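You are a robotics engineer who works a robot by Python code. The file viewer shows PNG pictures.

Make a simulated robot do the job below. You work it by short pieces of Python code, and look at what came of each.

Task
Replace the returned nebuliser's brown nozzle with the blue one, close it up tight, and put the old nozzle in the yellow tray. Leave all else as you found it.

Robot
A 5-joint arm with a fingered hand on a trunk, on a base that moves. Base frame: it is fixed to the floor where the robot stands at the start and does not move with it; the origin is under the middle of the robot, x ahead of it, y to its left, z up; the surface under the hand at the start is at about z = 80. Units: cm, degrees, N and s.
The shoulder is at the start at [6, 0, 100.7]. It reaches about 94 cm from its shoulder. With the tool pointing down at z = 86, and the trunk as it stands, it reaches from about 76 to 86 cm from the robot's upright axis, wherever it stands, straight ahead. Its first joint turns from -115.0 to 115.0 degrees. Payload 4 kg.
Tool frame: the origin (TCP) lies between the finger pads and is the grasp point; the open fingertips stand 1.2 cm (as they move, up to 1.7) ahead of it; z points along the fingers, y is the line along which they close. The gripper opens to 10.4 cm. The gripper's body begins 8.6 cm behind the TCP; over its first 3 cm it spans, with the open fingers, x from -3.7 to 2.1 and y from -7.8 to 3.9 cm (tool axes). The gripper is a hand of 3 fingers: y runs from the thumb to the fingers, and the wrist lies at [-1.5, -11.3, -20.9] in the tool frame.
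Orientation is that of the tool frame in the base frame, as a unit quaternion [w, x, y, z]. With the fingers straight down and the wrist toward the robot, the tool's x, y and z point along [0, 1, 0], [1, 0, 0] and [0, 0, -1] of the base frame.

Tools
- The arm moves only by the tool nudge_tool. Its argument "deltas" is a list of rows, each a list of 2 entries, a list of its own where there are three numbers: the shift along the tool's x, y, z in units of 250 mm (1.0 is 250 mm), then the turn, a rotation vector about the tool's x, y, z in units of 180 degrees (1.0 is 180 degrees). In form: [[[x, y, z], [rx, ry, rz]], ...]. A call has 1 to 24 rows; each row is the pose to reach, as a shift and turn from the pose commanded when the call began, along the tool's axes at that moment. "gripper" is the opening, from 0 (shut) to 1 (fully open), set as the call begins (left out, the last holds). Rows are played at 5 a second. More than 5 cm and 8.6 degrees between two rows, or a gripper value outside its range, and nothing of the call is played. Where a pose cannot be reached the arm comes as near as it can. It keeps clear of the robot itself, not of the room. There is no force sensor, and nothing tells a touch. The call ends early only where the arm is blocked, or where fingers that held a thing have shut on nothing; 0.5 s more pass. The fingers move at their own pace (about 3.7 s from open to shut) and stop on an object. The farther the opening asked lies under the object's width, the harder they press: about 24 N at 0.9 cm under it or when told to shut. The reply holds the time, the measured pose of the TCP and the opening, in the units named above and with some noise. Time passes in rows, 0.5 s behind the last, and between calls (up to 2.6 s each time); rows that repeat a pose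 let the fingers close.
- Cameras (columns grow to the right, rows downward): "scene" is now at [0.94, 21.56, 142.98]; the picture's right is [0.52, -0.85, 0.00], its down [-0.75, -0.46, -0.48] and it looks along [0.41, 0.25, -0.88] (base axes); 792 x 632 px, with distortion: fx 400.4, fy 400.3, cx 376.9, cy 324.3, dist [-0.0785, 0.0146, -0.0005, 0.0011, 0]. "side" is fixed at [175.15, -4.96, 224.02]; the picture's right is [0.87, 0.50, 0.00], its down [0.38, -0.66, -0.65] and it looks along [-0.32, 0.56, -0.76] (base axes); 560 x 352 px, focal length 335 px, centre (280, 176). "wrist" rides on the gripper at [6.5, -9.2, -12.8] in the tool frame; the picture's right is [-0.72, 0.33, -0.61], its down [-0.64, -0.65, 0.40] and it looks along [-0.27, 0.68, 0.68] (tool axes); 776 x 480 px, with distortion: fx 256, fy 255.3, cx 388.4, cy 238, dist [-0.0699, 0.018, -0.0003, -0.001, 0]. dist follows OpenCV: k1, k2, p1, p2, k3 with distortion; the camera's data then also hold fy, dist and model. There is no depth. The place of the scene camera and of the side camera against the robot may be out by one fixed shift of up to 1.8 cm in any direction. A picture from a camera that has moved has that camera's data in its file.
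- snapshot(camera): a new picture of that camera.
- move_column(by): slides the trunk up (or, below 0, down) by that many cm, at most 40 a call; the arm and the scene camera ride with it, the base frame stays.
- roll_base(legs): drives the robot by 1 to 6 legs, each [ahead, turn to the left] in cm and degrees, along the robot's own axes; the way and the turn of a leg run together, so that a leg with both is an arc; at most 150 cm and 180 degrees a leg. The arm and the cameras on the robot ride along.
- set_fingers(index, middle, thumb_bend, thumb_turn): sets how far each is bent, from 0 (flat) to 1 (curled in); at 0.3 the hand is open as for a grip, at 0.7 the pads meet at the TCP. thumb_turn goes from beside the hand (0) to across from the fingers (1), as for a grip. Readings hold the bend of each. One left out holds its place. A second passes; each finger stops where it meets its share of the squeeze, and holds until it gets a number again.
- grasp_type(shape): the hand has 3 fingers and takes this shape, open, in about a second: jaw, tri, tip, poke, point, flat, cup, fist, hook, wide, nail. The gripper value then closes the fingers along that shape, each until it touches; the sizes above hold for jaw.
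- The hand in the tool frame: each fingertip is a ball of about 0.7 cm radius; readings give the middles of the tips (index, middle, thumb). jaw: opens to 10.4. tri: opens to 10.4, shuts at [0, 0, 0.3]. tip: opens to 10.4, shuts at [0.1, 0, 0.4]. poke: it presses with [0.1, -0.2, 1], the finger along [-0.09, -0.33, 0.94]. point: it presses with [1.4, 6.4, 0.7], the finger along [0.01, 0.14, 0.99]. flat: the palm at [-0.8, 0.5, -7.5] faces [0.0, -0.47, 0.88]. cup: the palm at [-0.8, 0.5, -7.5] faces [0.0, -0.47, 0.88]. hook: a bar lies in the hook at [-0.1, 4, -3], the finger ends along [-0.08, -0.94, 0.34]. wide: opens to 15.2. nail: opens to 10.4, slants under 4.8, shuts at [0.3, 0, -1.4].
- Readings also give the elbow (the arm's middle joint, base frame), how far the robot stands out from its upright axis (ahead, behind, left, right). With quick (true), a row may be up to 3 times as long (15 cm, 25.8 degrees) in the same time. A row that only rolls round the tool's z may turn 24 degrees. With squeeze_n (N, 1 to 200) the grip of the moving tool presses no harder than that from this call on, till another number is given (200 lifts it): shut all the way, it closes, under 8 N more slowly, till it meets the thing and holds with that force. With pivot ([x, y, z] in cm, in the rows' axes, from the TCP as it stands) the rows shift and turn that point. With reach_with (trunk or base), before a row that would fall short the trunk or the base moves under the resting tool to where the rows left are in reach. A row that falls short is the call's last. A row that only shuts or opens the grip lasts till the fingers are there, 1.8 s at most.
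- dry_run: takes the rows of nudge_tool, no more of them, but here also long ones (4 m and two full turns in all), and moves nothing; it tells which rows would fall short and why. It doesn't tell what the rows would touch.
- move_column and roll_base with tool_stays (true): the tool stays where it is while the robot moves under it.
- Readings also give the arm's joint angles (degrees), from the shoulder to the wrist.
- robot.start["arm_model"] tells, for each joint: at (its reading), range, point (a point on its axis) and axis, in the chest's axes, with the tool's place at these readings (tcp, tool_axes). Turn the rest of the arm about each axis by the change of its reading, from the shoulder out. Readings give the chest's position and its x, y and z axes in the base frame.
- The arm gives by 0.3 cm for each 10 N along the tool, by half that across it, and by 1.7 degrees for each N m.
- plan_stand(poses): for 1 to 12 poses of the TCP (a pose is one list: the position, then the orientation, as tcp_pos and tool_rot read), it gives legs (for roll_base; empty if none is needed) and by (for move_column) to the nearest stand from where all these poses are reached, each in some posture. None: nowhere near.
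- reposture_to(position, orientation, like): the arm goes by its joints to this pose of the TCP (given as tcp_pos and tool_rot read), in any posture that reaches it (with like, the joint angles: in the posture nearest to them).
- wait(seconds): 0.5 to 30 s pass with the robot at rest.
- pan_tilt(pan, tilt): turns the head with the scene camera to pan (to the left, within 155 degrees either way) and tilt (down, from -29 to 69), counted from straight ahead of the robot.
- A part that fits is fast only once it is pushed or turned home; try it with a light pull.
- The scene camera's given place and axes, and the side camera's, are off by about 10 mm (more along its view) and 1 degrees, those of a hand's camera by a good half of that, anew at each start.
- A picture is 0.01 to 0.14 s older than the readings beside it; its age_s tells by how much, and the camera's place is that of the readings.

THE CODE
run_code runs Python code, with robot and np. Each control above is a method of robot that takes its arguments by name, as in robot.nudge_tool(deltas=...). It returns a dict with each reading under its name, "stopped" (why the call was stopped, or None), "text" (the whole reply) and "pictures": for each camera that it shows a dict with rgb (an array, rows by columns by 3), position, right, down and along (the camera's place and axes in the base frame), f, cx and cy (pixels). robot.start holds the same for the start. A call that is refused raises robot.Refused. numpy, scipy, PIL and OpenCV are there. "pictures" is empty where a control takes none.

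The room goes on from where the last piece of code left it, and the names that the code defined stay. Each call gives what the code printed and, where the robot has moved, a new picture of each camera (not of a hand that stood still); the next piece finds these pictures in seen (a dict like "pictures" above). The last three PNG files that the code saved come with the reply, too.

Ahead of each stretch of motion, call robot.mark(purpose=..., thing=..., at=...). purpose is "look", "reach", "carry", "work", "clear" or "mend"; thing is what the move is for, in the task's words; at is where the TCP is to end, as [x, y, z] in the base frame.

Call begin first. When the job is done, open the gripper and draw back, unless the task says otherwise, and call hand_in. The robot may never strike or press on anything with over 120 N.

Request:
begin()

```text
The code runs in /workdir/runs/start0.
clock: 0.0
tcp_pos: [44.54, 2.35, 102.01]
tool_rot: [-0.002, 0.705, 0.709, 0.003]
opening: 10.35
shape: jaw
bend: [0.3, 0.3, 0.3, 0.97]
fingertips: [[0.64, 5.81, 0.32], [-1.07, 5.95, 0.49], [-0.01, -5.92, 0.24]]
joint angles: [-1.0, -17.6, 0.0, 132.1, 0.0, 28.5, 0.9]
elbow: [-0.57, 0.02, 134.3]
trunk travel left (down, up): [-52.0, 47.0]
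robot x, y, heading: [0.14, -0.04, -0.2]
stands out: [52.0, 28.6, 32.6, 32.6]
chest position: [-0.04, 0.09, 100.58]
chest axes: [[1.0, 0.0, 0.0], [0.0, 1.0, -0.0001], [0.0, 0.0001, 1.0]]
head pan, tilt: [31.6, 61.1]
at 0 s; pictures: scene, wrist, side
```

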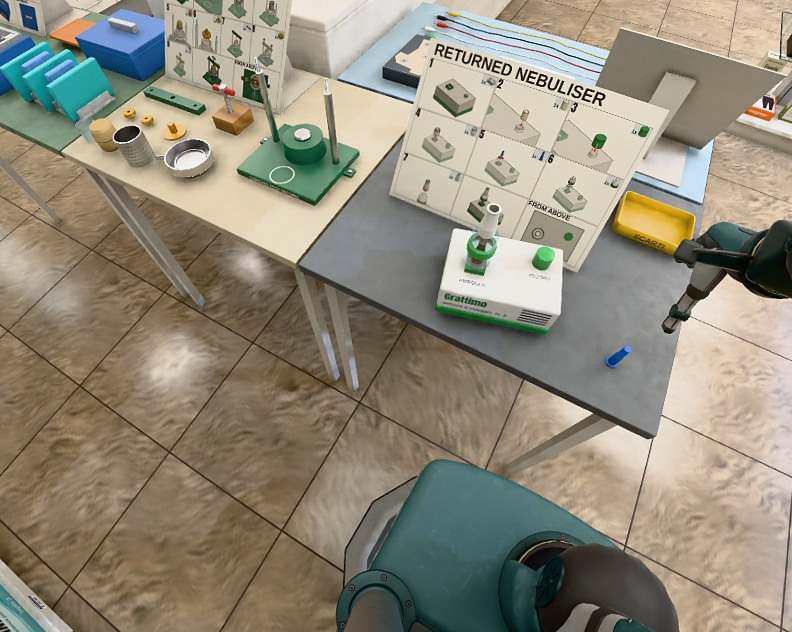

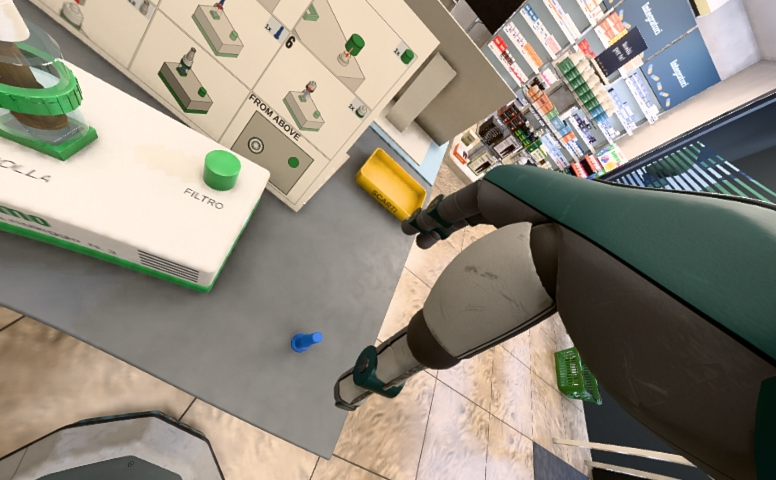

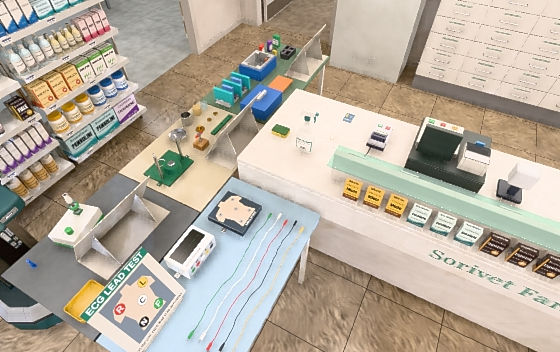

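```python
from PIL import Image
import cv2, json
S=robot.start
print(S.keys())
print(S['arm_model'])
for k,p in S['pictures'].items():
    print(k,{a:b for a,b in p.items() if a!='rgb'})
def crop(p,box,s,name):
    im=Image.fromarray(p['rgb'] if isinstance(p,dict) else p).crop(box)
    im=im.resize((int(im.width*s),int(im.height*s)),Image.LANCZOS); im.save(name)
P=S['pictures']
crop(P['scene'],(380,30,680,290),4,'a.png')
crop(P['scene'],(420,180,580,340),6,'b.png')
crop(P['wrist'],(0,0,440,240),3,'c.png')
```

```text
dict_keys(['stopped', 'text', 'clock', 'tcp_pos', 'tool_rot', 'opening', 'shape', 'bend', 'fingertips', 'joint angles', 'elbow', 'trunk travel left (down, up)', 'robot x, y, heading', 'stands out', 'chest position', 'chest axes', 'head pan, tilt', 'pictures', 'arm_model'])
{'at': [-1.05, -17.6, 0.0, 132.14, 0.0, 28.45, 0.86], 'range': [[-112.0, 112.0], [-18.0, 155.0], [0.0, 0.0], [2.0, 147.0], [0.0, 0.0], [-115.0, 115.0], [-172.0, 172.0]], 'point': [[6.0, -0.01, -9.99], [6.0, -0.01, 0.01], [2.92, -0.07, 9.71], [-0.69, -0.13, 33.49], [11.18, 0.08, 32.17], [33.11, 0.49, 22.15], [37.32, 0.56, 16.56]], 'axis': [[0.0, 0.0001, -1.0], [-0.0183, 0.9998, 0.0001], [0.0, 0.0, 0.0], [-0.0183, 0.9998, 0.0001], [0.0, 0.0, 0.0], [-0.0183, 0.9998, 0.0001], [0.6017, 0.0111, -0.7986]], 'slides': [False, False, False, False, False, False, False], 'tcp': [44.44, 2.26, 1.24], 'tool_axes': [[-0.0063, 0.9999, 0.0091], [1.0, 0.0063, -0.0001], [-0.0001, 0.0091, -1.0]]}
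scene {'position': array([  0.94,  21.56, 142.98]), 'right': array([ 5.233e-01, -8.521e-01,  1.000e-04]), 'down': array([-0.7457, -0.458 , -0.484 ]), 'along': array([ 0.4124,  0.2532, -0.8751]), 'f': 400.4, 'cx': 376.9, 'cy': 324.3, 'fy': 400.3, 'dist': array([-0.0785,  0.0146, -0.0005,  0.0011,  0.    ]), 'model': 'radial', 'age_s': 0.032}
wrist {'position': array([ 35.27,   8.58, 115.13]), 'right': array([ 0.3328, -0.7225,  0.6061]), 'down': array([-0.6484, -0.6419, -0.4092]), 'along': array([ 0.6847, -0.2569, -0.6821]), 'f': 256.0, 'cx': 388.4, 'cy': 238.0, 'fy': 255.3, 'dist': array([-0.0699,  0.018 , -0.0003, -0.001 ,  0.    ]), 'model': 'radial', 'age_s': 0.028}
side {'position': array([175.15,  -4.96, 224.02]), 'right': array([0.8668, 0.4986, 0.    ]), 'down': array([ 0.3803, -0.6611, -0.6468]), 'along': array([-0.3225,  0.5607, -0.7626]), 'f': 334.6, 'cx': 280.0, 'cy': 176.0, 'age_s': 0.116}
at 0 s; pictures: a.png, b.png, c.png
```

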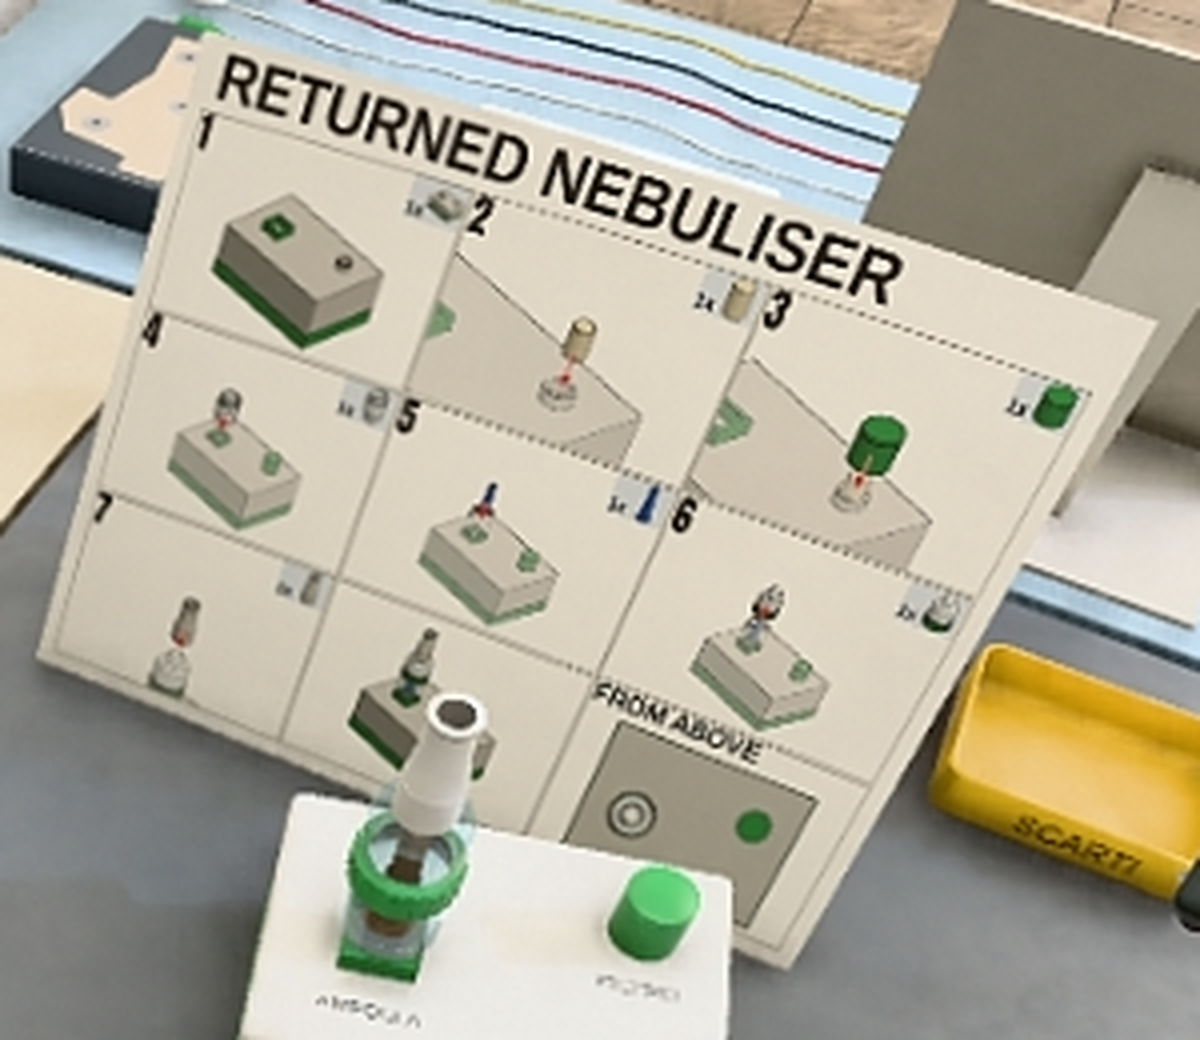

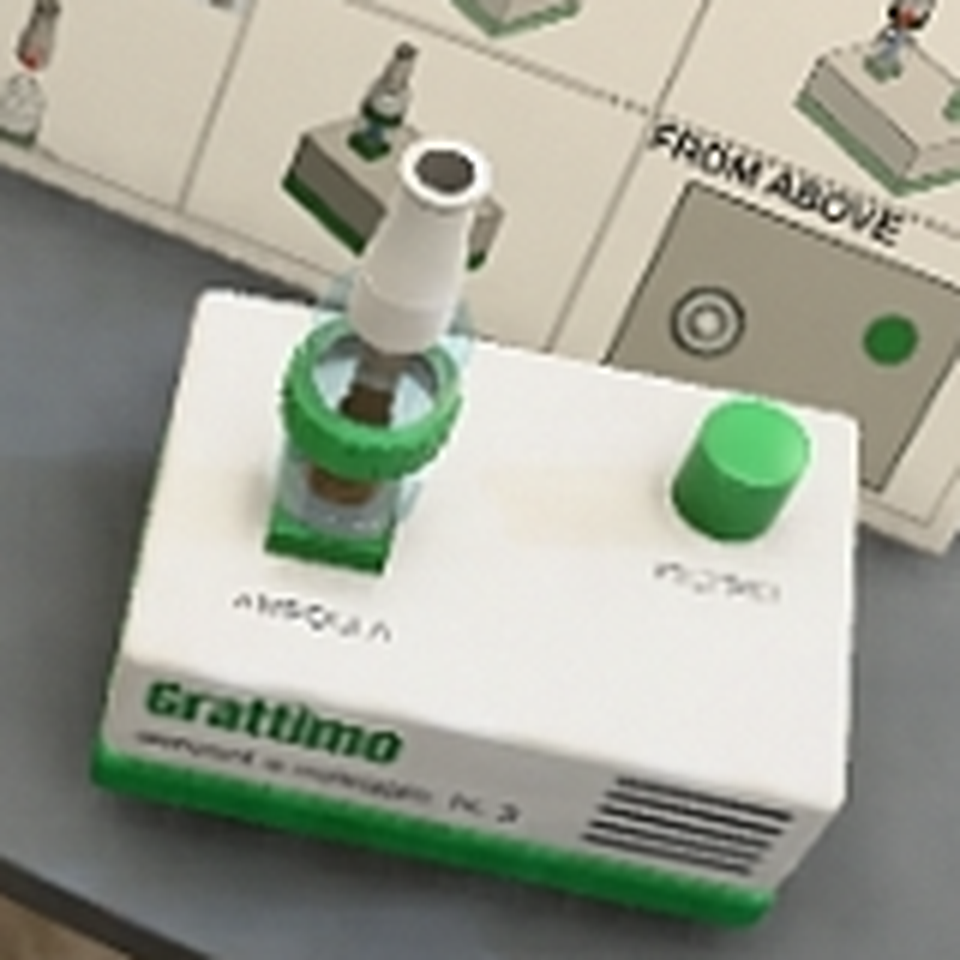

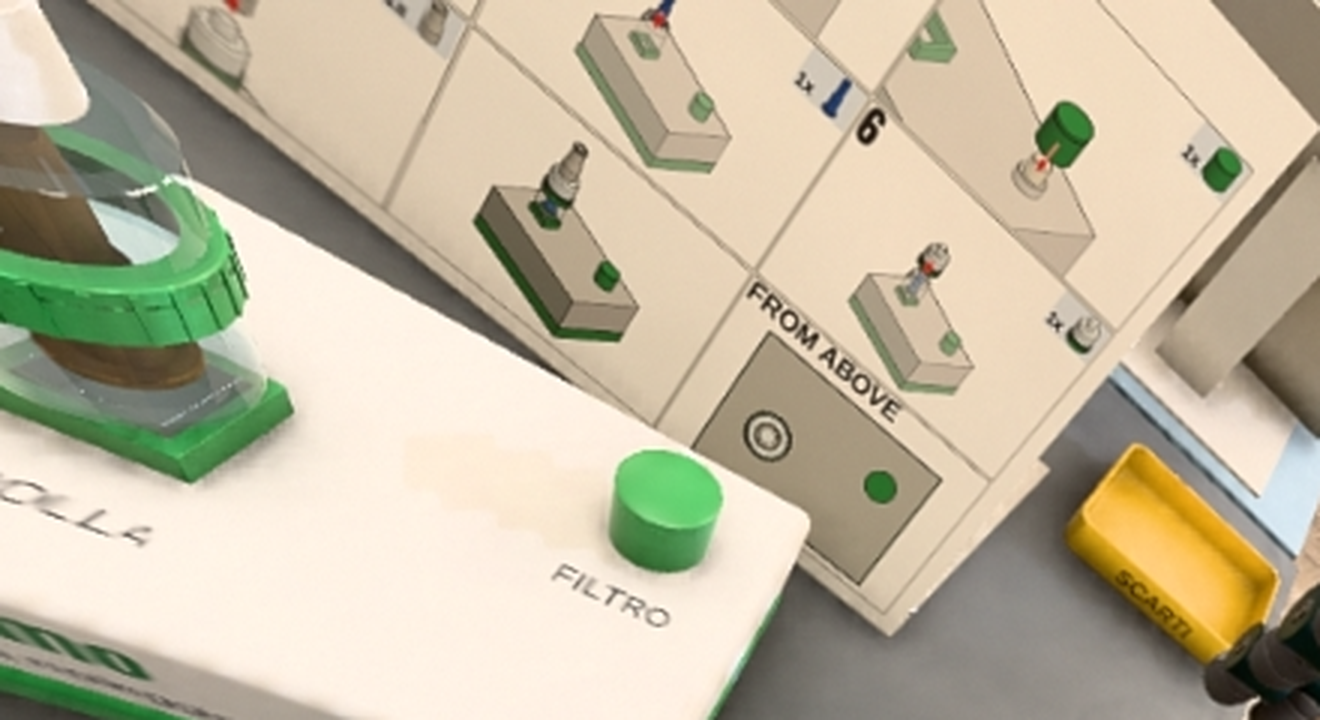

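```python
from scipy.spatial.transform import Rotation as Rot, Slerp
from scipy.optimize import least_squares
np.set_printoptions(precision=2,suppress=True,linewidth=150)
def Kd(p):
    return np.array([[p['f'],0,p['cx']],[0,p.get('fy',p['f']),p['cy']],[0,0,1.]]), np.array(p.get('dist',np.zeros(5)),float)
def Rc(p): return np.array([p['right'],p['down'],p['along']],float)
def ray(p,uv):
    K,d=Kd(p)
    n=cv2.undistortPointsIter(np.array([[uv]],float),K,d,None,None,(3,100,1e-9))[0,0]
    v=Rc(p).T@np.array([n[0],n[1],1]); return np.array(p['position'],float),v/np.linalg.norm(v)
def onz(p,uv,z):
    o,v=ray(p,uv); return o+v*(z-o[2])/v[2]
def proj(p,X):
    K,d=Kd(p); X=np.atleast_2d(np.array(X,float)); c=(X-p['position'])@Rc(p).T
    return cv2.projectPoints(c,np.zeros(3),np.zeros(3),K,d)[0][:,0]
def tri(obs):
    A=np.zeros((3,3));b=np.zeros(3);L=[]
    for p,uv in obs:
        o,v=ray(p,uv);M=np.eye(3)-np.outer(v,v);A+=M;b+=M@o;L.append((M,o))
    X=np.linalg.solve(A,b);return X,[round(float(np.linalg.norm(M@(X-o))),2) for M,o in L]
def avg(cam,n=8):
    ps=[robot.snapshot(camera=cam)['pictures'][cam] for _ in range(n)]
    q=dict(ps[0]); q['rgb']=np.mean([p['rgb'] for p in ps],0).round().astype(np.uint8)
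    for k in('position','right','down','along'): q[k]=np.mean([p[k] for p in ps],0)
    return q
s0=avg('scene');w0=avg('wrist');d0=avg('side')
print(s0['position'],w0['position'])
crop(s0,(540,160,660,230),10,'a.png')
crop(s0,(450,190,530,290),10,'b.png')
crop(w0,(260,50,380,150),9,'c.png')
for n,a,b in [('filter top',(545.5,253),(222,163)),('blue top',(629,348.5),(317,337)),('box corner FR',(560,314),(212,275)),('box corner BR',(562,249),(269,172)),('card corner',(577,272),(297,211))]:
    print(n,tri([(s0,a),(w0,b)]))
for n,a in [('tabFR',(653,436)),('tabFL',(299,265)),('blue',(611,362)),('tray',(655,222))]: print(n,onz(s0,a,80))
print(onz(w0,(330,459),80),onz(w0,(299,343),80))
```

```text
[  0.94  21.56 142.98] [ 35.27   8.58 115.13]
filter top (array([52.49, 19.62, 90.12]), [0.14, 0.14])
blue top (array([44.61,  0.69, 86.95]), [0.56, 0.56])
box corner FR (array([43.78, 12.78, 87.74]), [0.54, 0.54])
box corner BR (array([58.7 , 17.17, 86.39]), [0.15, 0.15])
card corner (array([62.92, 11.84, 78.12]), [0.26, 0.26])
tabFR [36.34 -8.94 80.  ]
tabFL [33.96 59.83 80.  ]
blue [45.62  0.92 80.  ]
tray [84.36  1.25 80.  ]
[ 35.73 -11.    80.  ] [44.94 -0.26 80.  ]
at 0 s; pictures: a.png, b.png, c.png
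```

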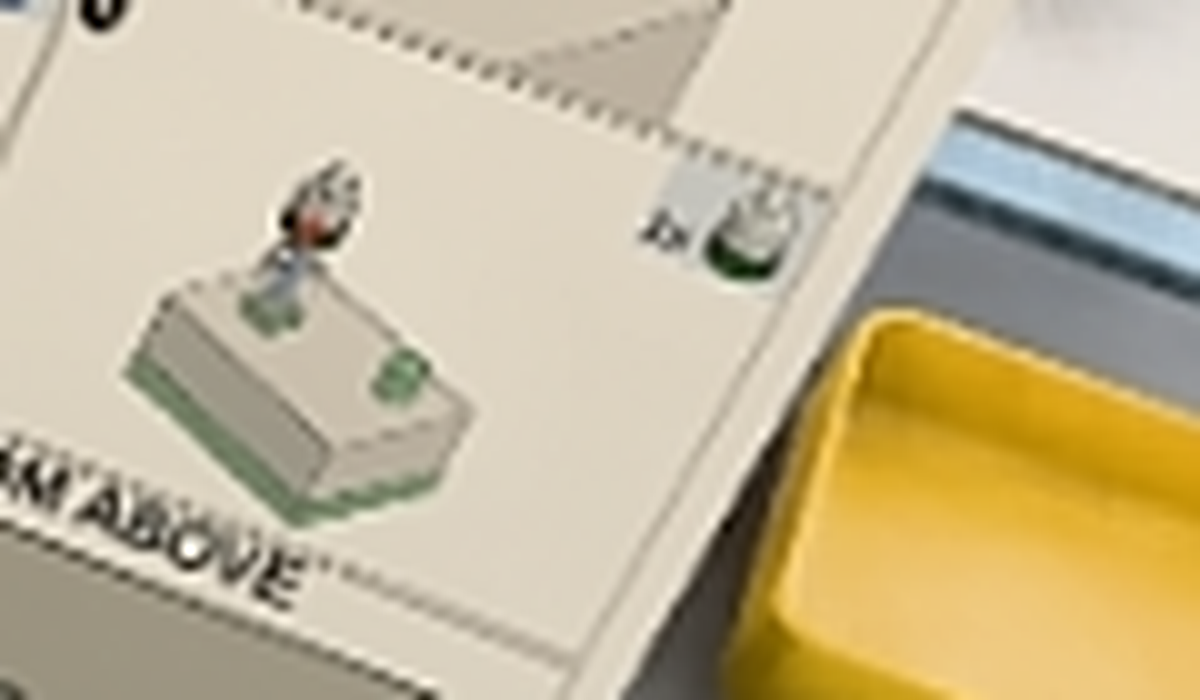

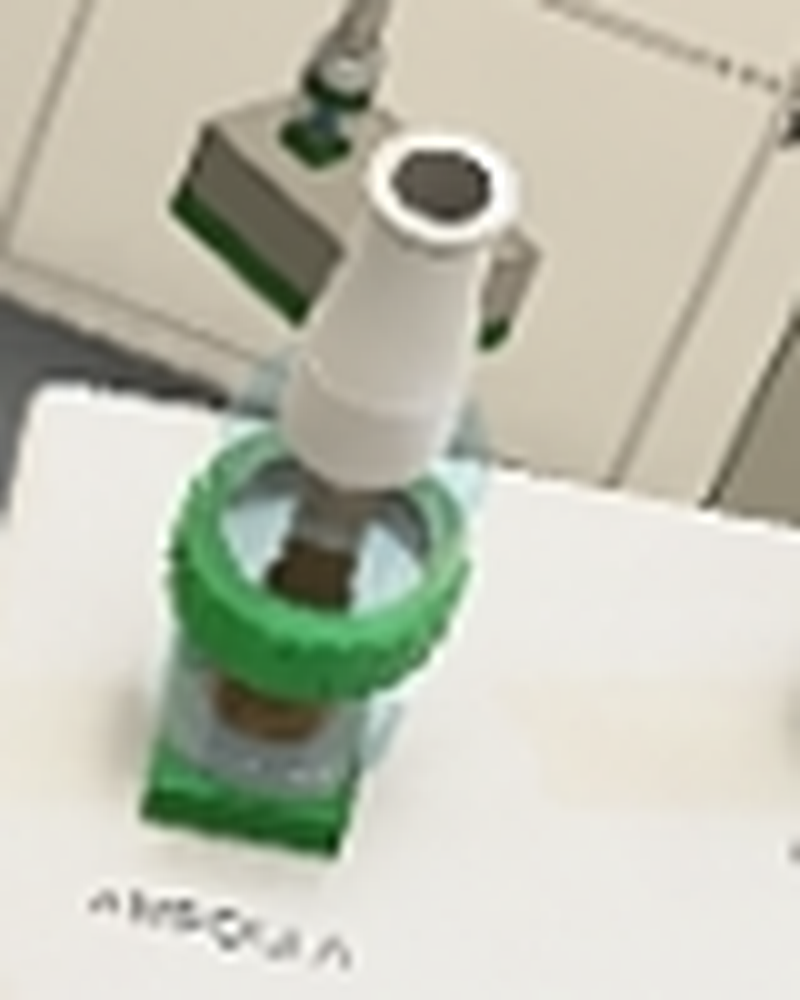

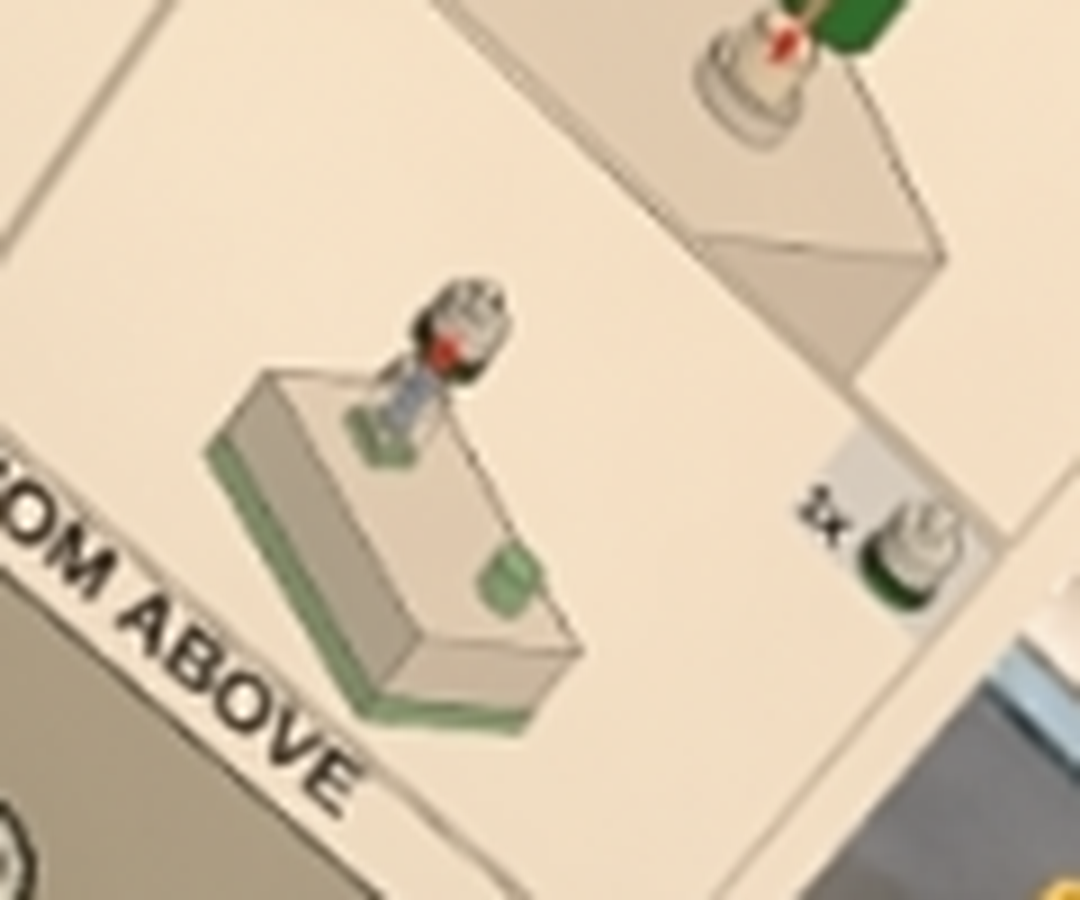

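```python
from PIL import ImageDraw
def gcrop(p,box,s,name,pts=None,step=10,lines=None):
    im=Image.fromarray(p['rgb']).crop(box); im=im.resize((int(im.width*s),int(im.height*s)),Image.BICUBIC)
    d=ImageDraw.Draw(im)
    T=lambda u,v:((u-box[0]+.5)*s,(v-box[1]+.5)*s)
    for u in range((box[0]//step+1)*step,box[2],step):
        x=T(u,0)[0]; d.line([x,0,x,10],fill='red'); d.text((x+2,10),str(u),fill='red')
        for v in range((box[1]//step+1)*step,box[3],step):
            y=T(0,v)[1]; d.ellipse([x-1,y-1,x+1,y+1],fill='red')
    for v in range((box[1]//step+1)*step,box[3],step):
        y=T(0,v)[1]; d.line([0,y,10,y],fill='red'); d.text((12,y-5),str(v),fill='red')
    if pts is not None:
        for u,v in pts:
            x,y=T(u,v); d.line([x-6,y,x+6,y],fill='magenta'); d.line([x,y-6,x,y+6],fill='magenta')
    if lines is not None:
        for L in lines: d.line([T(*q) for q in L],fill='magenta')
    im.save(name)
gcrop(s0,(425,190,585,345),7,'a.png')
gcrop(w0,(0,0,140,200),6,'b.png')
tips=np.array(S['fingertips'])
def Rq(q): return Rot.from_quat([q[1],q[2],q[3],q[0]]).as_matrix()
tw=np.array(S['tcp_pos'])+tips@Rq(S['tool_rot']).T
gcrop(w0,(270,180,500,470),4,'c.png',pts=proj(w0,tw),step=20)
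print(proj(s0,tw))
```

```text
[[684.83 262.31]
 [696.53 267.84]
 [674.23 329.68]]
at 0 s; pictures: a.png, b.png, c.png
```

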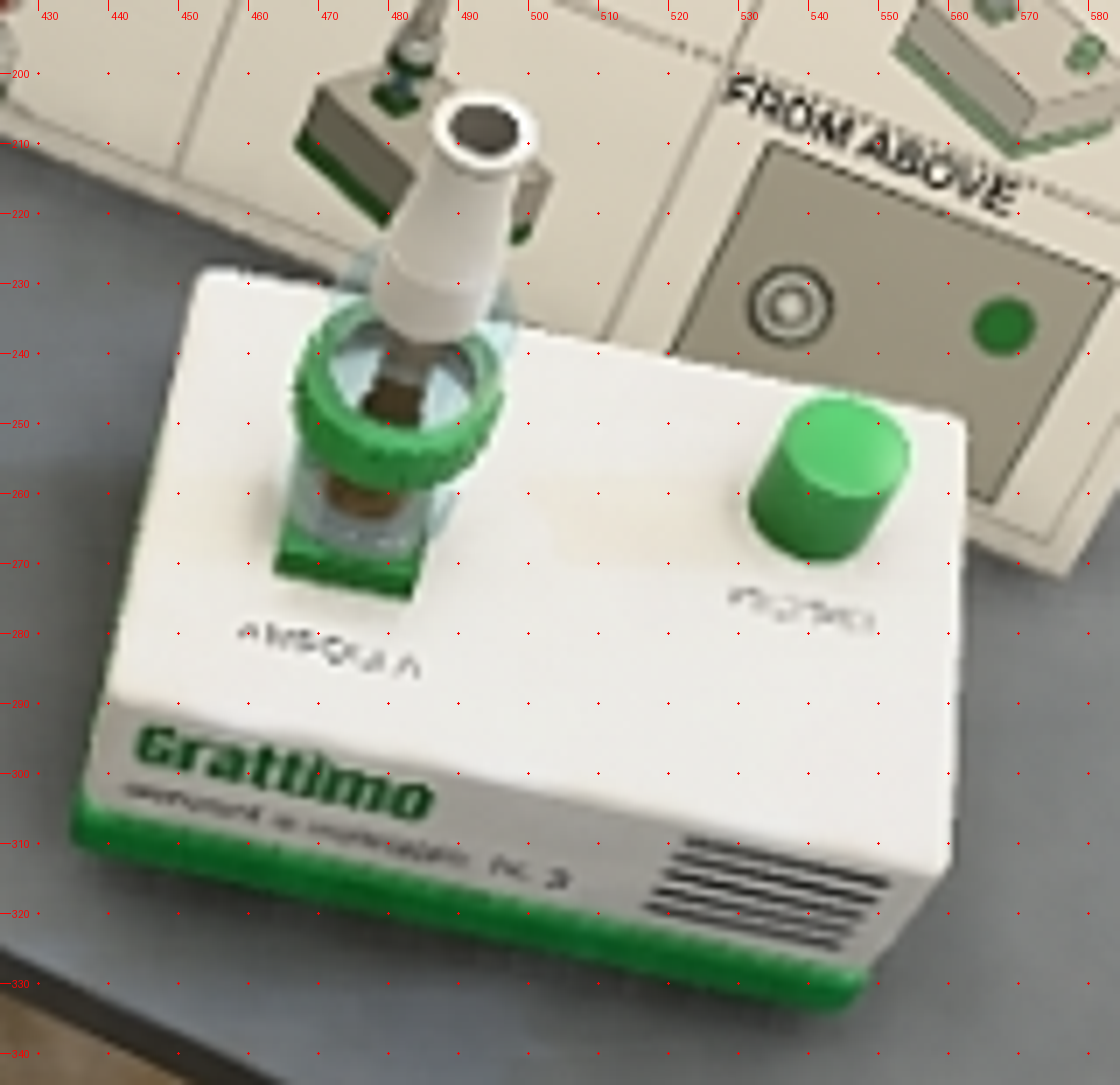

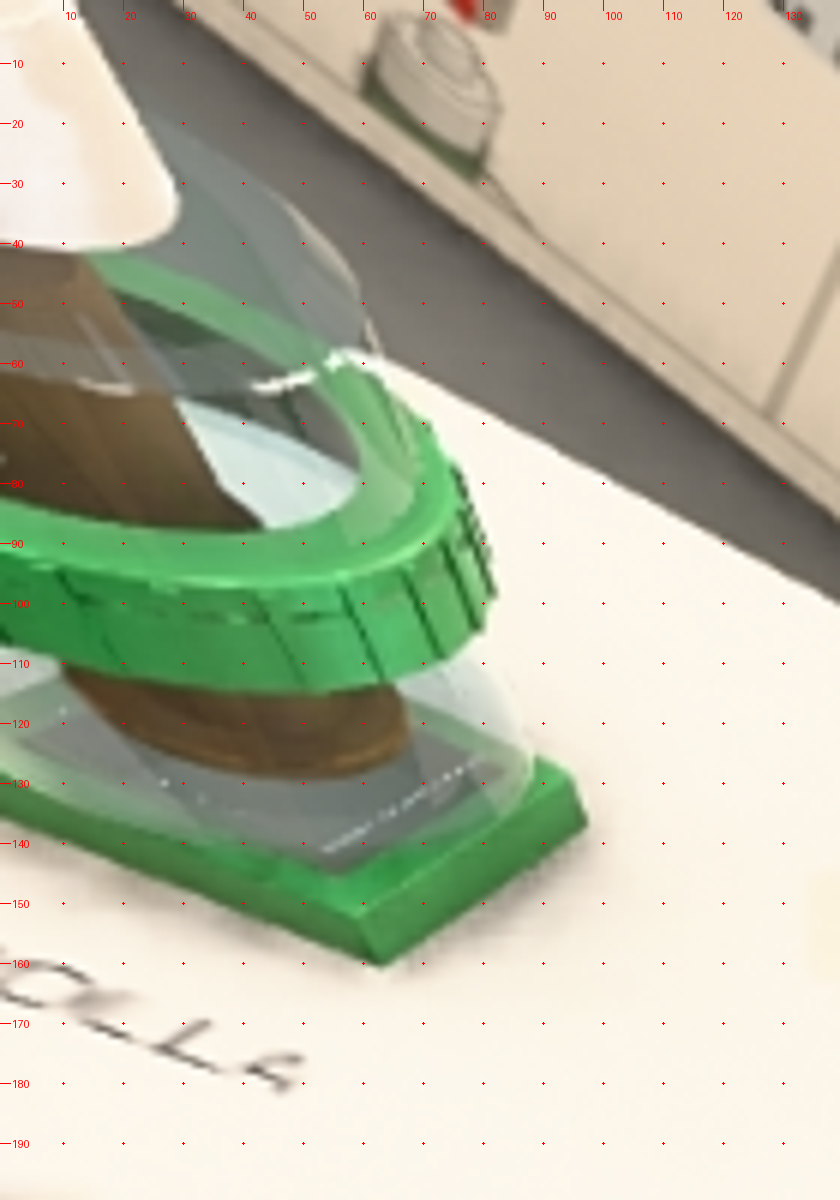

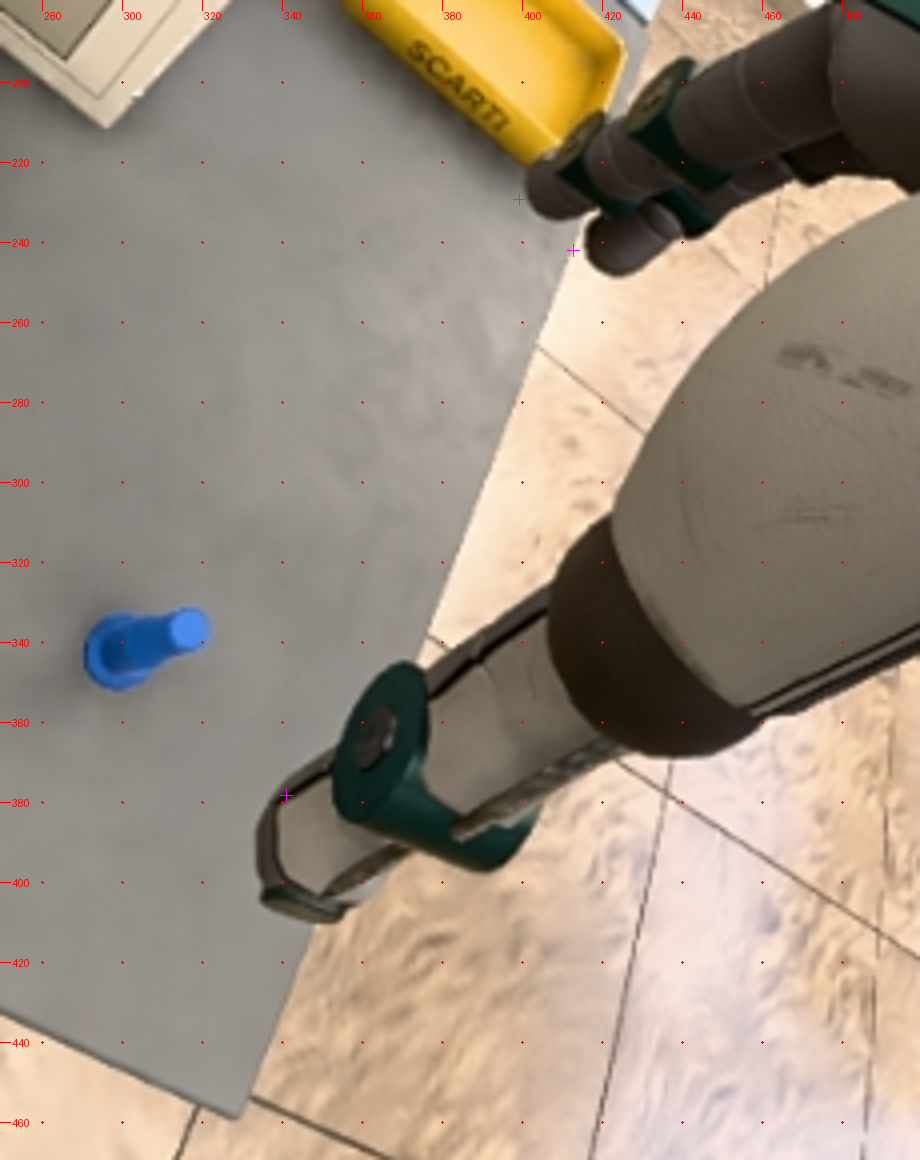

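```python
print('socket corner',tri([(s0,(483,275)),(w0,(63,160.5))]))
for z in (87,87.5,88):
    a=onz(s0,(483,275),z);b=onz(s0,(463.5,271.3),z);c=onz(w0,(63,160.5),z);d=onz(w0,(97,137),z)
    print(z,a,b,np.linalg.norm(a-b),c,d,np.linalg.norm(c-d))
print('ring top',tri([(s0,(481.8,242.3)),(w0,(20,68))]))
X,_=tri([(s0,(481.8,242.3)),(w0,(20,68))])
def onaxis(p,uv,xy):
    o,v=ray(p,uv); t=(np.array(xy)-o[:2])@v[:2]/(v[:2]@v[:2]); return o+t*v
for n,uv in [('top',(493.7,208)),('mp base',(486,232)),('flange',(476.5,258))]: print(n,onaxis(s0,uv,X[:2]))
print('card',onz(s0,(390,194),80),onz(s0,(577,272),80),tri([(s0,(669,110)),(w0,(440,42))]))
AM=S['arm_model']
def fk(q,chest=None):
    R=np.eye(3);t=np.zeros(3)
    for i in range(7):
        a=np.array(AM['axis'][i])
        if not a.any(): continue
        Ri=Rot.from_rotvec(a/np.linalg.norm(a)*np.radians(q[i]-AM['at'][i])).as_matrix();p=np.array(AM['point'][i])
        t=R@(p-Ri@p)+t;R=R@Ri
    c=CH if chest is None else np.array(chest)
    return R@np.array(AM['tcp'])+t+c, R@T0
U,_,Vt=np.linalg.svd(np.array(AM['tool_axes']).T);T0=U@Vt
CH=np.array([0,0,100.7])
print(fk(S['joint angles']))
AX=T0.T@np.array(AM['axis'][6]);WP=T0.T@(np.array(AM['point'][5])-AM['tcp']);print(AX,WP)
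r=robot.snapshot(camera='wrist');print(r['text'])
gcrop(s0,(640,190,792,350),7,'a.png',pts=proj(s0,tw))
gcrop(d0,(10,170,190,330),6,'b.png')
```

```text
socket corner (array([44.11, 27.05, 88.14]), [0.15, 0.15])
87 [45.18 27.25 87.  ] [44.11 30.47 87.  ] 3.3937859897333174 [44.35 27.68 87.  ] [47.79 28.71 87.  ] 3.589738676850303
87.5 [44.79 27.2  87.5 ] [43.72 30.39 87.5 ] 3.3634735032226564 [44.19 27.34 87.5 ] [47.57 28.35 87.5 ] 3.5259324437032995
88 [44.39 27.15 88.  ] [43.34 30.31 88.  ] 3.333161016711998 [44.03 27.   88.  ] [47.35 27.99 88.  ] 3.4621262105563004
ring top (array([45.51, 29.33, 93.95]), [0.01, 0.01])
top [ 45.51  29.29 101.43]
mp base [45.53 29.23 96.39]
flange [45.51 29.32 89.94]
card [60.22 54.57 80.  ] [61.4  12.25 80.  ] (array([ 74.69,  12.36, 107.7 ]), [0.67, 0.67])
(array([ 44.45,   2.23, 101.96]), array([[-0.  ,  1.  , -0.  ],
       [ 1.  ,  0.  ,  0.01],
       [ 0.01, -0.  , -1.  ]]))
[0.  0.6 0.8] [ -1.51 -11.34 -20.92]
taken
at 0 s; pictures: a.png, b.png
```

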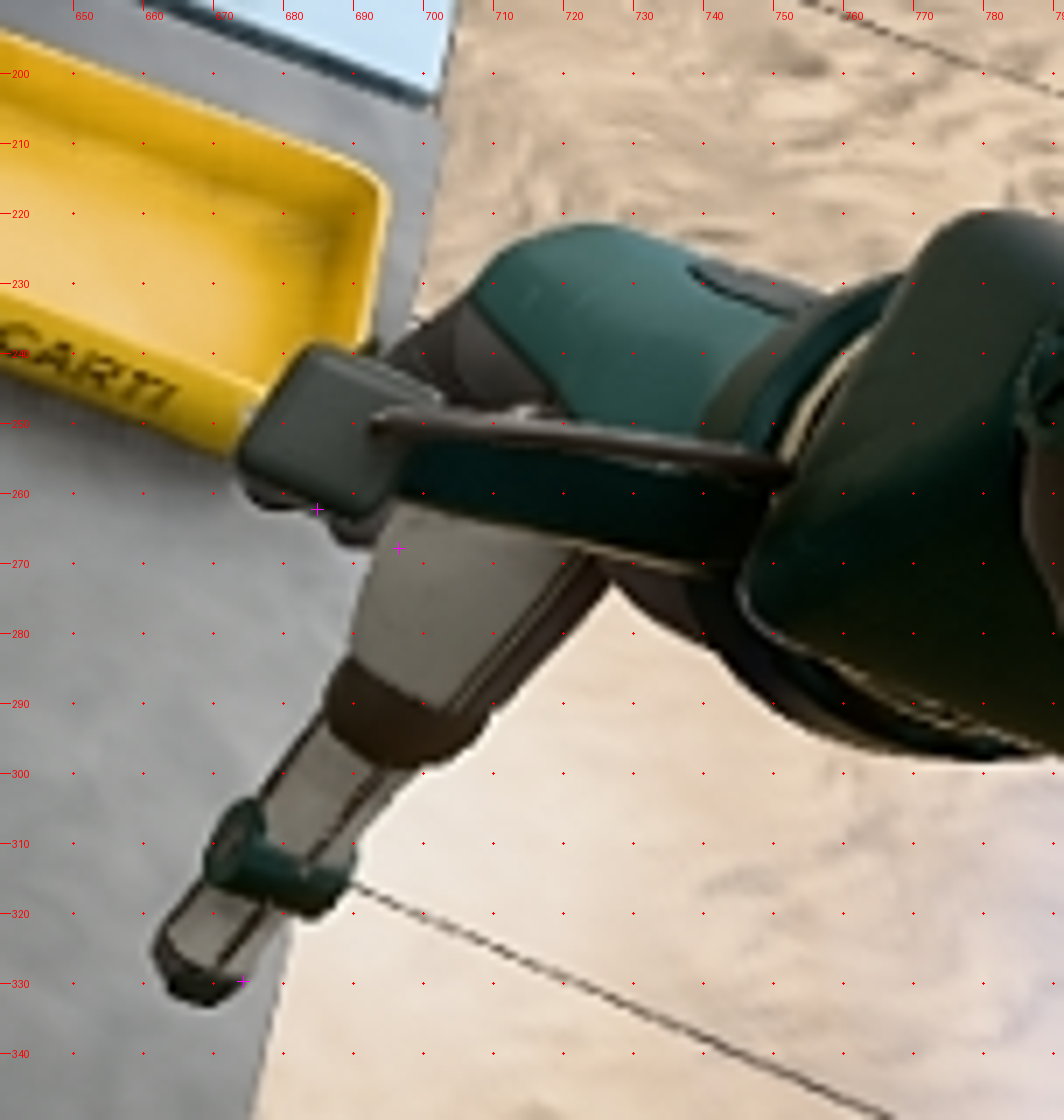

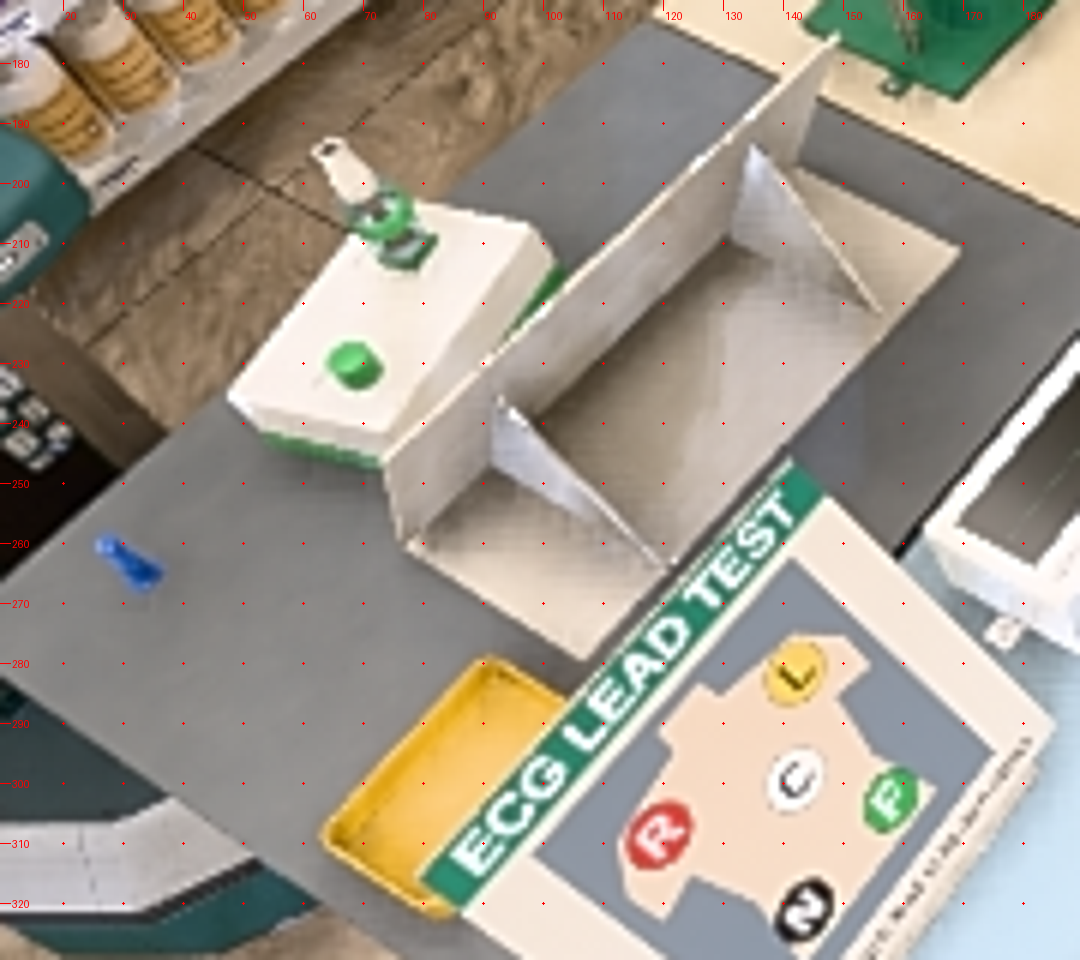

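```python
def rect(p,X,e1,e2,half,res):
    g=np.arange(-half,half+1e-6,res);A,B=np.meshgrid(g,g)
    uv=proj(p,X+A.reshape(-1,1)*e1+B.reshape(-1,1)*e2).astype(np.float32).reshape(len(g),len(g),2)
    h,w=p['rgb'].shape[:2]
    ok=(uv[...,0].min()>1)&(uv[...,1].min()>1)&(uv[...,0].max()<w-2)&(uv[...,1].max()<h-2)&((X-p['position'])@p['along']>0.4*np.linalg.norm(X-p['position']))
    return cv2.remap(cv2.cvtColor(p['rgb'],cv2.COLOR_RGB2GRAY),uv[...,0],uv[...,1],cv2.INTER_CUBIC),ok
def match(pa,pb,X,n,half,res,srch):
    n=np.array(n,float);n/=np.linalg.norm(n);e1=np.cross(n,[0.01,1,0]);e1/=np.linalg.norm(e1);e2=np.cross(n,e1)
    k=int(srch/res)
    a,o1=rect(pa,X,e1,e2,half,res);b,_=rect(pb,X,e1,e2,half+k*res,res);_,o2=rect(pb,X,e1,e2,half,half/2)
    if not(o1 and o2): return None
    a=cv2.GaussianBlur(a,(0,0),1);b=cv2.GaussianBlur(b,(0,0),1)
    m=cv2.matchTemplate(b,a,cv2.TM_CCOEFF_NORMED);j,i=np.unravel_index(m.argmax(),m.shape)
    if not(0<i<m.shape[1]-1 and 0<j<m.shape[0]-1): return None
    H=np.array([[m[j,i+1]+m[j,i-1]-2*m[j,i],(m[j+1,i+1]+m[j-1,i-1]-m[j+1,i-1]-m[j-1,i+1])/4],[0,m[j+1,i]+m[j-1,i]-2*m[j,i]]]);H[1,0]=H[0,1]
    ev=np.linalg.eigvalsh(-H)
    if ev[0]<0.12*ev[1]: return None
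    d=-np.linalg.solve(H,[(m[j,i+1]-m[j,i-1])/2,(m[j+1,i]-m[j-1,i])/2])
    return proj(pb,X+(i+d[0]-k)*res*e1+(j+d[1]-k)*res*e2)[0],m.max()
def onplane(p,uv,X,n):
    o,v=ray(p,uv);return o+v*((np.array(X)-o)@n)/(v@n)
c0=np.array([62.9,11.8,78.1]);nc=np.cross([-1.2,42.3,0],[11.8,.5,29.6]);nc/=np.linalg.norm(nc)
FE=[]  # features: X, normal, half, res, search
for uv in [(600,145),(645,132),(570,192),(607,184),(538,233),(567,237),(548,209),(502,170),(537,155),(591,165),(563,148),(425,193),(456,178),(567,217),(534,203),(574,268)]:
    FE.append(dict(X=onplane(s0,uv,c0,nc),n=nc,a=(2.0,.1,2.5),k='card'))
for uv in [(539,277),(472,283)]: FE.append(dict(X=onz(s0,uv,87.5),n=np.array([0,0,1.]),a=(1.3,.07,1.5),k='box'))
FE.append(dict(X=onz(s0,(653,435),80),n=np.array([0,0,1.]),a=(1.5,.1,3),k='tab'))
for x in range(20,220,12):
    for y in range(-90,110,12): FE.append(dict(X=np.array([x,y,0.]),n=np.array([0,0,1.]),a=(7,.4,9),k='floor'))
for f in FE:
    f['obs']={'s0':proj(s0,f['X'])[0]}
    m=match(s0,w0,f['X'],f['n'],*f['a'])
    if m and m[1]>0.7:
        f['obs']['w0']=m[0]; print(f['k'],f['X'],m,tri([(s0,f['obs']['s0']),(w0,m[0])]))
```

```text
card [71.36 19.81 99.86] (array([354.74,  51.05]), np.float32(0.9909396)) (array([72.1 , 19.55, 99.9 ]), [0.49, 0.49])
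card [ 73.03  14.41 103.66] (array([407.97,  57.74]), np.float32(0.9117663)) (array([ 73.38,  13.97, 103.92]), [0.58, 0.58])
card [67.95 20.64 91.39] (array([305.92, 101.85]), np.float32(0.981727)) (array([68.63, 20.6 , 91.18]), [0.26, 0.26])
card [69.43 15.57 94.72] (array([351.95, 108.89]), np.float32(0.9767189)) (array([70.91, 15.31, 94.15]), [0.42, 0.42])
card [64.33 22.45 82.43] (array([256.13, 144.88]), np.float32(0.79178137)) (array([63.73, 22.44, 82.96]), [0.03, 0.03])
card [65.03 17.13 83.83] (array([291.88, 162.56]), np.float32(0.9828531)) (array([65.5 , 17.1 , 83.36]), [0.03, 0.03])
card [66.25 22.82 87.27] (array([273.99, 115.4 ]), np.float32(0.9433752)) (array([66.25, 22.83, 87.4 ]), [0.11, 0.11])
card [67.33 33.91 90.78] (array([219.3 ,  29.38]), np.float32(0.9562137)) (array([66.88, 33.79, 91.41]), [0.23, 0.23])
card [69.22 28.94 95.16] (array([272.62,  28.13]), np.float32(0.97220176)) (array([69.38, 28.87, 95.44]), [0.32, 0.32])
card [70.06 19.57 96.6 ] (array([338.61,  74.63]), np.float32(0.9812259)) (array([70.98, 19.4 , 96.46]), [0.42, 0.42])
card [70.29 25.25 97.58] (array([308.25,  33.3 ]), np.float32(0.95748067)) (array([70.64, 25.13, 97.77]), [0.37, 0.37])
card [66.33 18.96 87.19] (array([295.97, 135.2 ]), np.float32(0.9341824)) (array([66.82, 18.96, 86.91]), [0.11, 0.11])
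card [66.19 25.72 87.34] (array([256.95,  99.66]), np.float32(0.9407697)) (array([65.88, 25.71, 87.77]), [0.12, 0.12])
card [63.16 12.92 78.84] (array([294.44, 206.5 ]), np.float32(0.8888624)) (array([63.2 , 12.69, 78.39]), [0.35, 0.35])
box [49.56 18.76 87.5 ] (array([204.29, 199.52]), np.float32(0.78140545)) (array([49.47, 18.63, 87.32]), [0.22, 0.22])
tab [36.5 -8.9 80. ] (array([336.73, 436.13]), np.float32(0.75027573)) (array([ 38.11, -10.94,  77.73]), [0.86, 0.86])
floor [ 56. -90.   0.] (array([407.83, 446.39]), np.float32(0.94493043)) (array([ 51.74, -81.44,  11.77]), [0.52, 0.52])
floor [ 56. -78.   0.] (array([389.61, 436.09]), np.float32(0.97997403)) (array([ 51.81, -70.61,  11.61]), [0.6, 0.6])
floor [ 56. -66.   0.] (array([370.26, 424.84]), np.float32(0.95492965)) (array([ 52.01, -60.01,  11.04]), [0.68, 0.68])
floor [ 68. -90.   0.] (array([414.84, 419.16]), np.float32(0.9763402)) (array([ 62.15, -80.36,  13.14]), [0.52, 0.52])
floor [ 68. -30.   0.] (array([308.76, 356.56]), np.float32(0.701054)) (array([ 60.01, -22.82,  17.21]), [0.94, 0.94])
floor [ 80. -90.   0.] (array([420.92, 394.61]), np.float32(0.94427586)) (array([ 72.42, -79.39,  14.31]), [0.48, 0.48])
floor [92. -6.  0.] (array([291.95, 276.37]), np.float32(0.81546617)) (array([76.24,  0.18, 26.24]), [1.44, 1.44])
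floor [104.  -6.   0.] (array([315.16, 262.49]), np.float32(0.77184534)) (array([98.76, -4.71,  7.16]), [0.11, 0.11])
floor [116. -18.   0.] (array([362.67, 259.27]), np.float32(0.8129117)) (array([ 90.16, -11.26,  37.82]), [4.7, 4.7])
floor [116.  66.   0.] (array([186.11, 143.9 ]), np.float32(0.83619326)) (array([87.46, 54.92, 34.8 ]), [0.45, 0.45])
floor [128. -18.   0.] (array([358.25, 253.  ]), np.float32(0.8146682)) (array([101.03, -11.85,  30.65]), [2.26, 2.26])
floor [128.  -6.   0.] (array([344.13, 227.93]), np.float32(0.85878736)) (array([169.15, -14.06, -44.69]), [1.28, 1.28])
floor [128.  42.   0.] (array([285.48, 181.89]), np.float32(0.71480525)) (array([211.18,  54.8 , -95.46]), [1.42, 1.42])
floor [152. -66.   0.] (array([420.3, 265.7]), np.float32(0.9367277)) (array([153.32, -66.62,  -1.65]), [0.37, 0.37])
floor [152. -54.   0.] (array([410.93, 249.91]), np.float32(0.75519514)) (array([ 296.56, -125.85, -134.64]), [1.61, 1.61])
floor [152. 102.   0.] (array([192.54,  71.94]), np.float32(0.72820246)) (array([124.13,  87.33,  24.86]), [1.12, 1.12])
floor [164. -30.   0.] (array([387.64, 226.15]), np.float32(0.9926453)) (array([87.55, -6.86, 66.74]), [0.99, 0.99])
floor [164.  78.   0.] (array([248.31,  94.62]), np.float32(0.74648327)) (array([131.98,  66.93,  28.03]), [0.04, 0.04])
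floor [176. -42.   0.] (array([406.28, 226.68]), np.float32(0.7319099)) (array([ 30.83,  10.49, 118.72]), [0.27, 0.27])
floor [176. -30.   0.] (array([388.52, 201.97]), np.float32(0.94649947)) (array([71.29,  0.85, 85.85]), [0.26, 0.26])
floor [176. -18.   0.] (array([388.72, 201.53]), np.float32(0.9748794)) (array([231.46, -31.9 , -43.63]), [2.02, 2.02])
floor [176.  42.   0.] (array([320.02, 136.4 ]), np.float32(0.7684716)) (array([178.03,  41.97,  -0.02]), [1.29, 1.29])
floor [176.  54.   0.] (array([299.33, 122.84]), np.float32(0.8493343)) (array([159.56,  50.97,  13.36]), [0.05, 0.05])
floor [188. -30.   0.] (array([403.43, 196.13]), np.float32(0.9679345)) (array([94.65, -4.94, 72.04]), [0.93, 0.93])
floor [188.   6.   0.] (array([367.01, 175.33]), np.float32(0.7123849)) (array([290.79,  -2.95, -80.6 ]), [1.64, 1.64])
floor [200. -54.   0.] (array([419.58, 214.33]), np.float32(0.84602356)) (array([-44.99,  38.36, 174.68]), [1.12, 1.12])
floor [200.  54.   0.] (array([328.75, 119.25]), np.float32(0.79627025)) (array([268.09,  64.68, -47.48]), [1.2, 1.2])
floor [212. -66.   0.] (array([441.78, 217.63]), np.float32(0.8406022)) (array([134.41, -34.54,  51.72]), [0.88, 0.88])
at 0 s; pictures: none, as the robot has not moved
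```

```python
V={'s0':('s',s0),'w0':('w',w0)}
good=[(56,-90),(56,-78),(56,-66),(68,-90),(80,-90),(152,-66)]
for f in FE:
    if f['k']=='tab' or (f['k']=='floor' and (f['X'][0],f['X'][1]) not in good): f['obs'].pop('w0',None)
MAN={'filter':{'s0':(545.4,253.2),'w0':(222.3,162.7)},'bluetop':{'s0':(629,348.5),'w0':(316.7,336.7)},
 'sock':{'s0':(483,275),'w0':(63,160.5)},'tabc':{'s0':(653.5,436),'w0':(329,459)}}
TIPOBS=[('w0',tw[0],(408.5,226.5)),('w0',tw[1],(423.5,240.5)),('w0',tw[2],(347,388)),('s0',tw[2],(668,326)),('s0',tw[1],(690.5,262)),('s0',tw[0],(679,256.5))]
OFF={'s':np.zeros(6),'w':np.zeros(6)}
def cor(p,k,off=None):
    o=(OFF if off is None else off)[k]; R=Rc(p);U,_,Vt=np.linalg.svd(R);R=U@Vt; q=dict(p)
    q['position']=p['position']+R.T@o[:3]; R2=Rot.from_rotvec(np.radians(o[3:])).as_matrix().T@R
    q['right'],q['down'],q['along']=R2; return q
def BA(verbose=True):
    pts=[(f['k'],f['obs']) for f in FE if len(f['obs'])>1]+list(MAN.items())
    X0=np.array([tri([(cor(V[v][1],V[v][0]),uv) for v,uv in o.items()])[0] for k,o in pts])
    def res(x):
        off={'s':x[:6],'w':x[6:12]};X=x[12:].reshape(-1,3);C={v:cor(p,k,off) for v,(k,p) in V.items()};r=[]
        for v in V:
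            idx=[i for i,(k,o) in enumerate(pts) if v in o]
            if idx: r+=list(((proj(C[v],X[idx])-np.array([pts[i][1][v] for i in idx]))/0.5).ravel())
        for i,(k,o) in enumerate(pts):
            if k=='floor': r.append(X[i,2]/0.3)
        for v,P_,uv in TIPOBS: r+=list((proj(C[v],P_)[0]-uv)/2.0)
        r+=list(x[:3]/1.5)+list(x[3:6]/1)+list(x[6:9]/.6)+list(x[9:12]/.6)
        return np.array(r)
    s=least_squares(res,np.r_[OFF['s'],OFF['w'],X0.ravel()],loss='soft_l1')
    OFF['s']=s.x[:6];OFF['w']=s.x[6:12];X=s.x[12:].reshape(-1,3)
    sd=np.sqrt(np.diag(np.linalg.inv(s.jac.T@s.jac)))
    print(OFF,sd[:12],'rms',np.sqrt(np.mean(s.fun**2)))
    out={}
    for (k,o),x in zip(pts,X):
        if k in MAN: out[k]=x; print(k,x)
    for f,x in zip([f for f in FE if len(f['obs'])>1],X): f['X']=x
    print('tips',s.fun[-12-2*len(TIPOBS):-12]*2)
    return out
PT=BA()
cs,cw=cor(s0,'s'),cor(w0,'w')
print('ring',tri([(cs,(481.8,242.3)),(cw,(20,68))]),'bluebase',tri([(cs,(611,362)),(cw,(299.5,342.5))]))
gcrop(s0,(595,335,665,445),9,'a.png')
```

```text
{'s': array([ 0.44,  0.19, -1.52, -0.51, -0.44,  0.12]), 'w': array([-0.56,  0.21,  1.23,  0.05, -0.25, -0.  ])} [0.75 0.62 0.88 0.51 0.52 0.47 0.18 0.18 0.22 0.48 0.49 0.48] rms 0.7627374157774908
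filter [51.89 19.   90.25]
bluetop [45.24 -0.   85.1 ]
sock [44.25 26.64 87.39]
tabc [ 36.16 -10.58  79.  ]
tips [-0.1  -0.24 -0.98 -0.38  2.27  0.4  -1.39 -2.02 -0.53  1.49 -0.55  1.6 ]
ring (array([45.7 , 28.91, 93.21]), [0.02, 0.02]) bluebase (array([45.31, -0.09, 79.35]), [0.06, 0.06])
at 0 s; pictures: a.png
```

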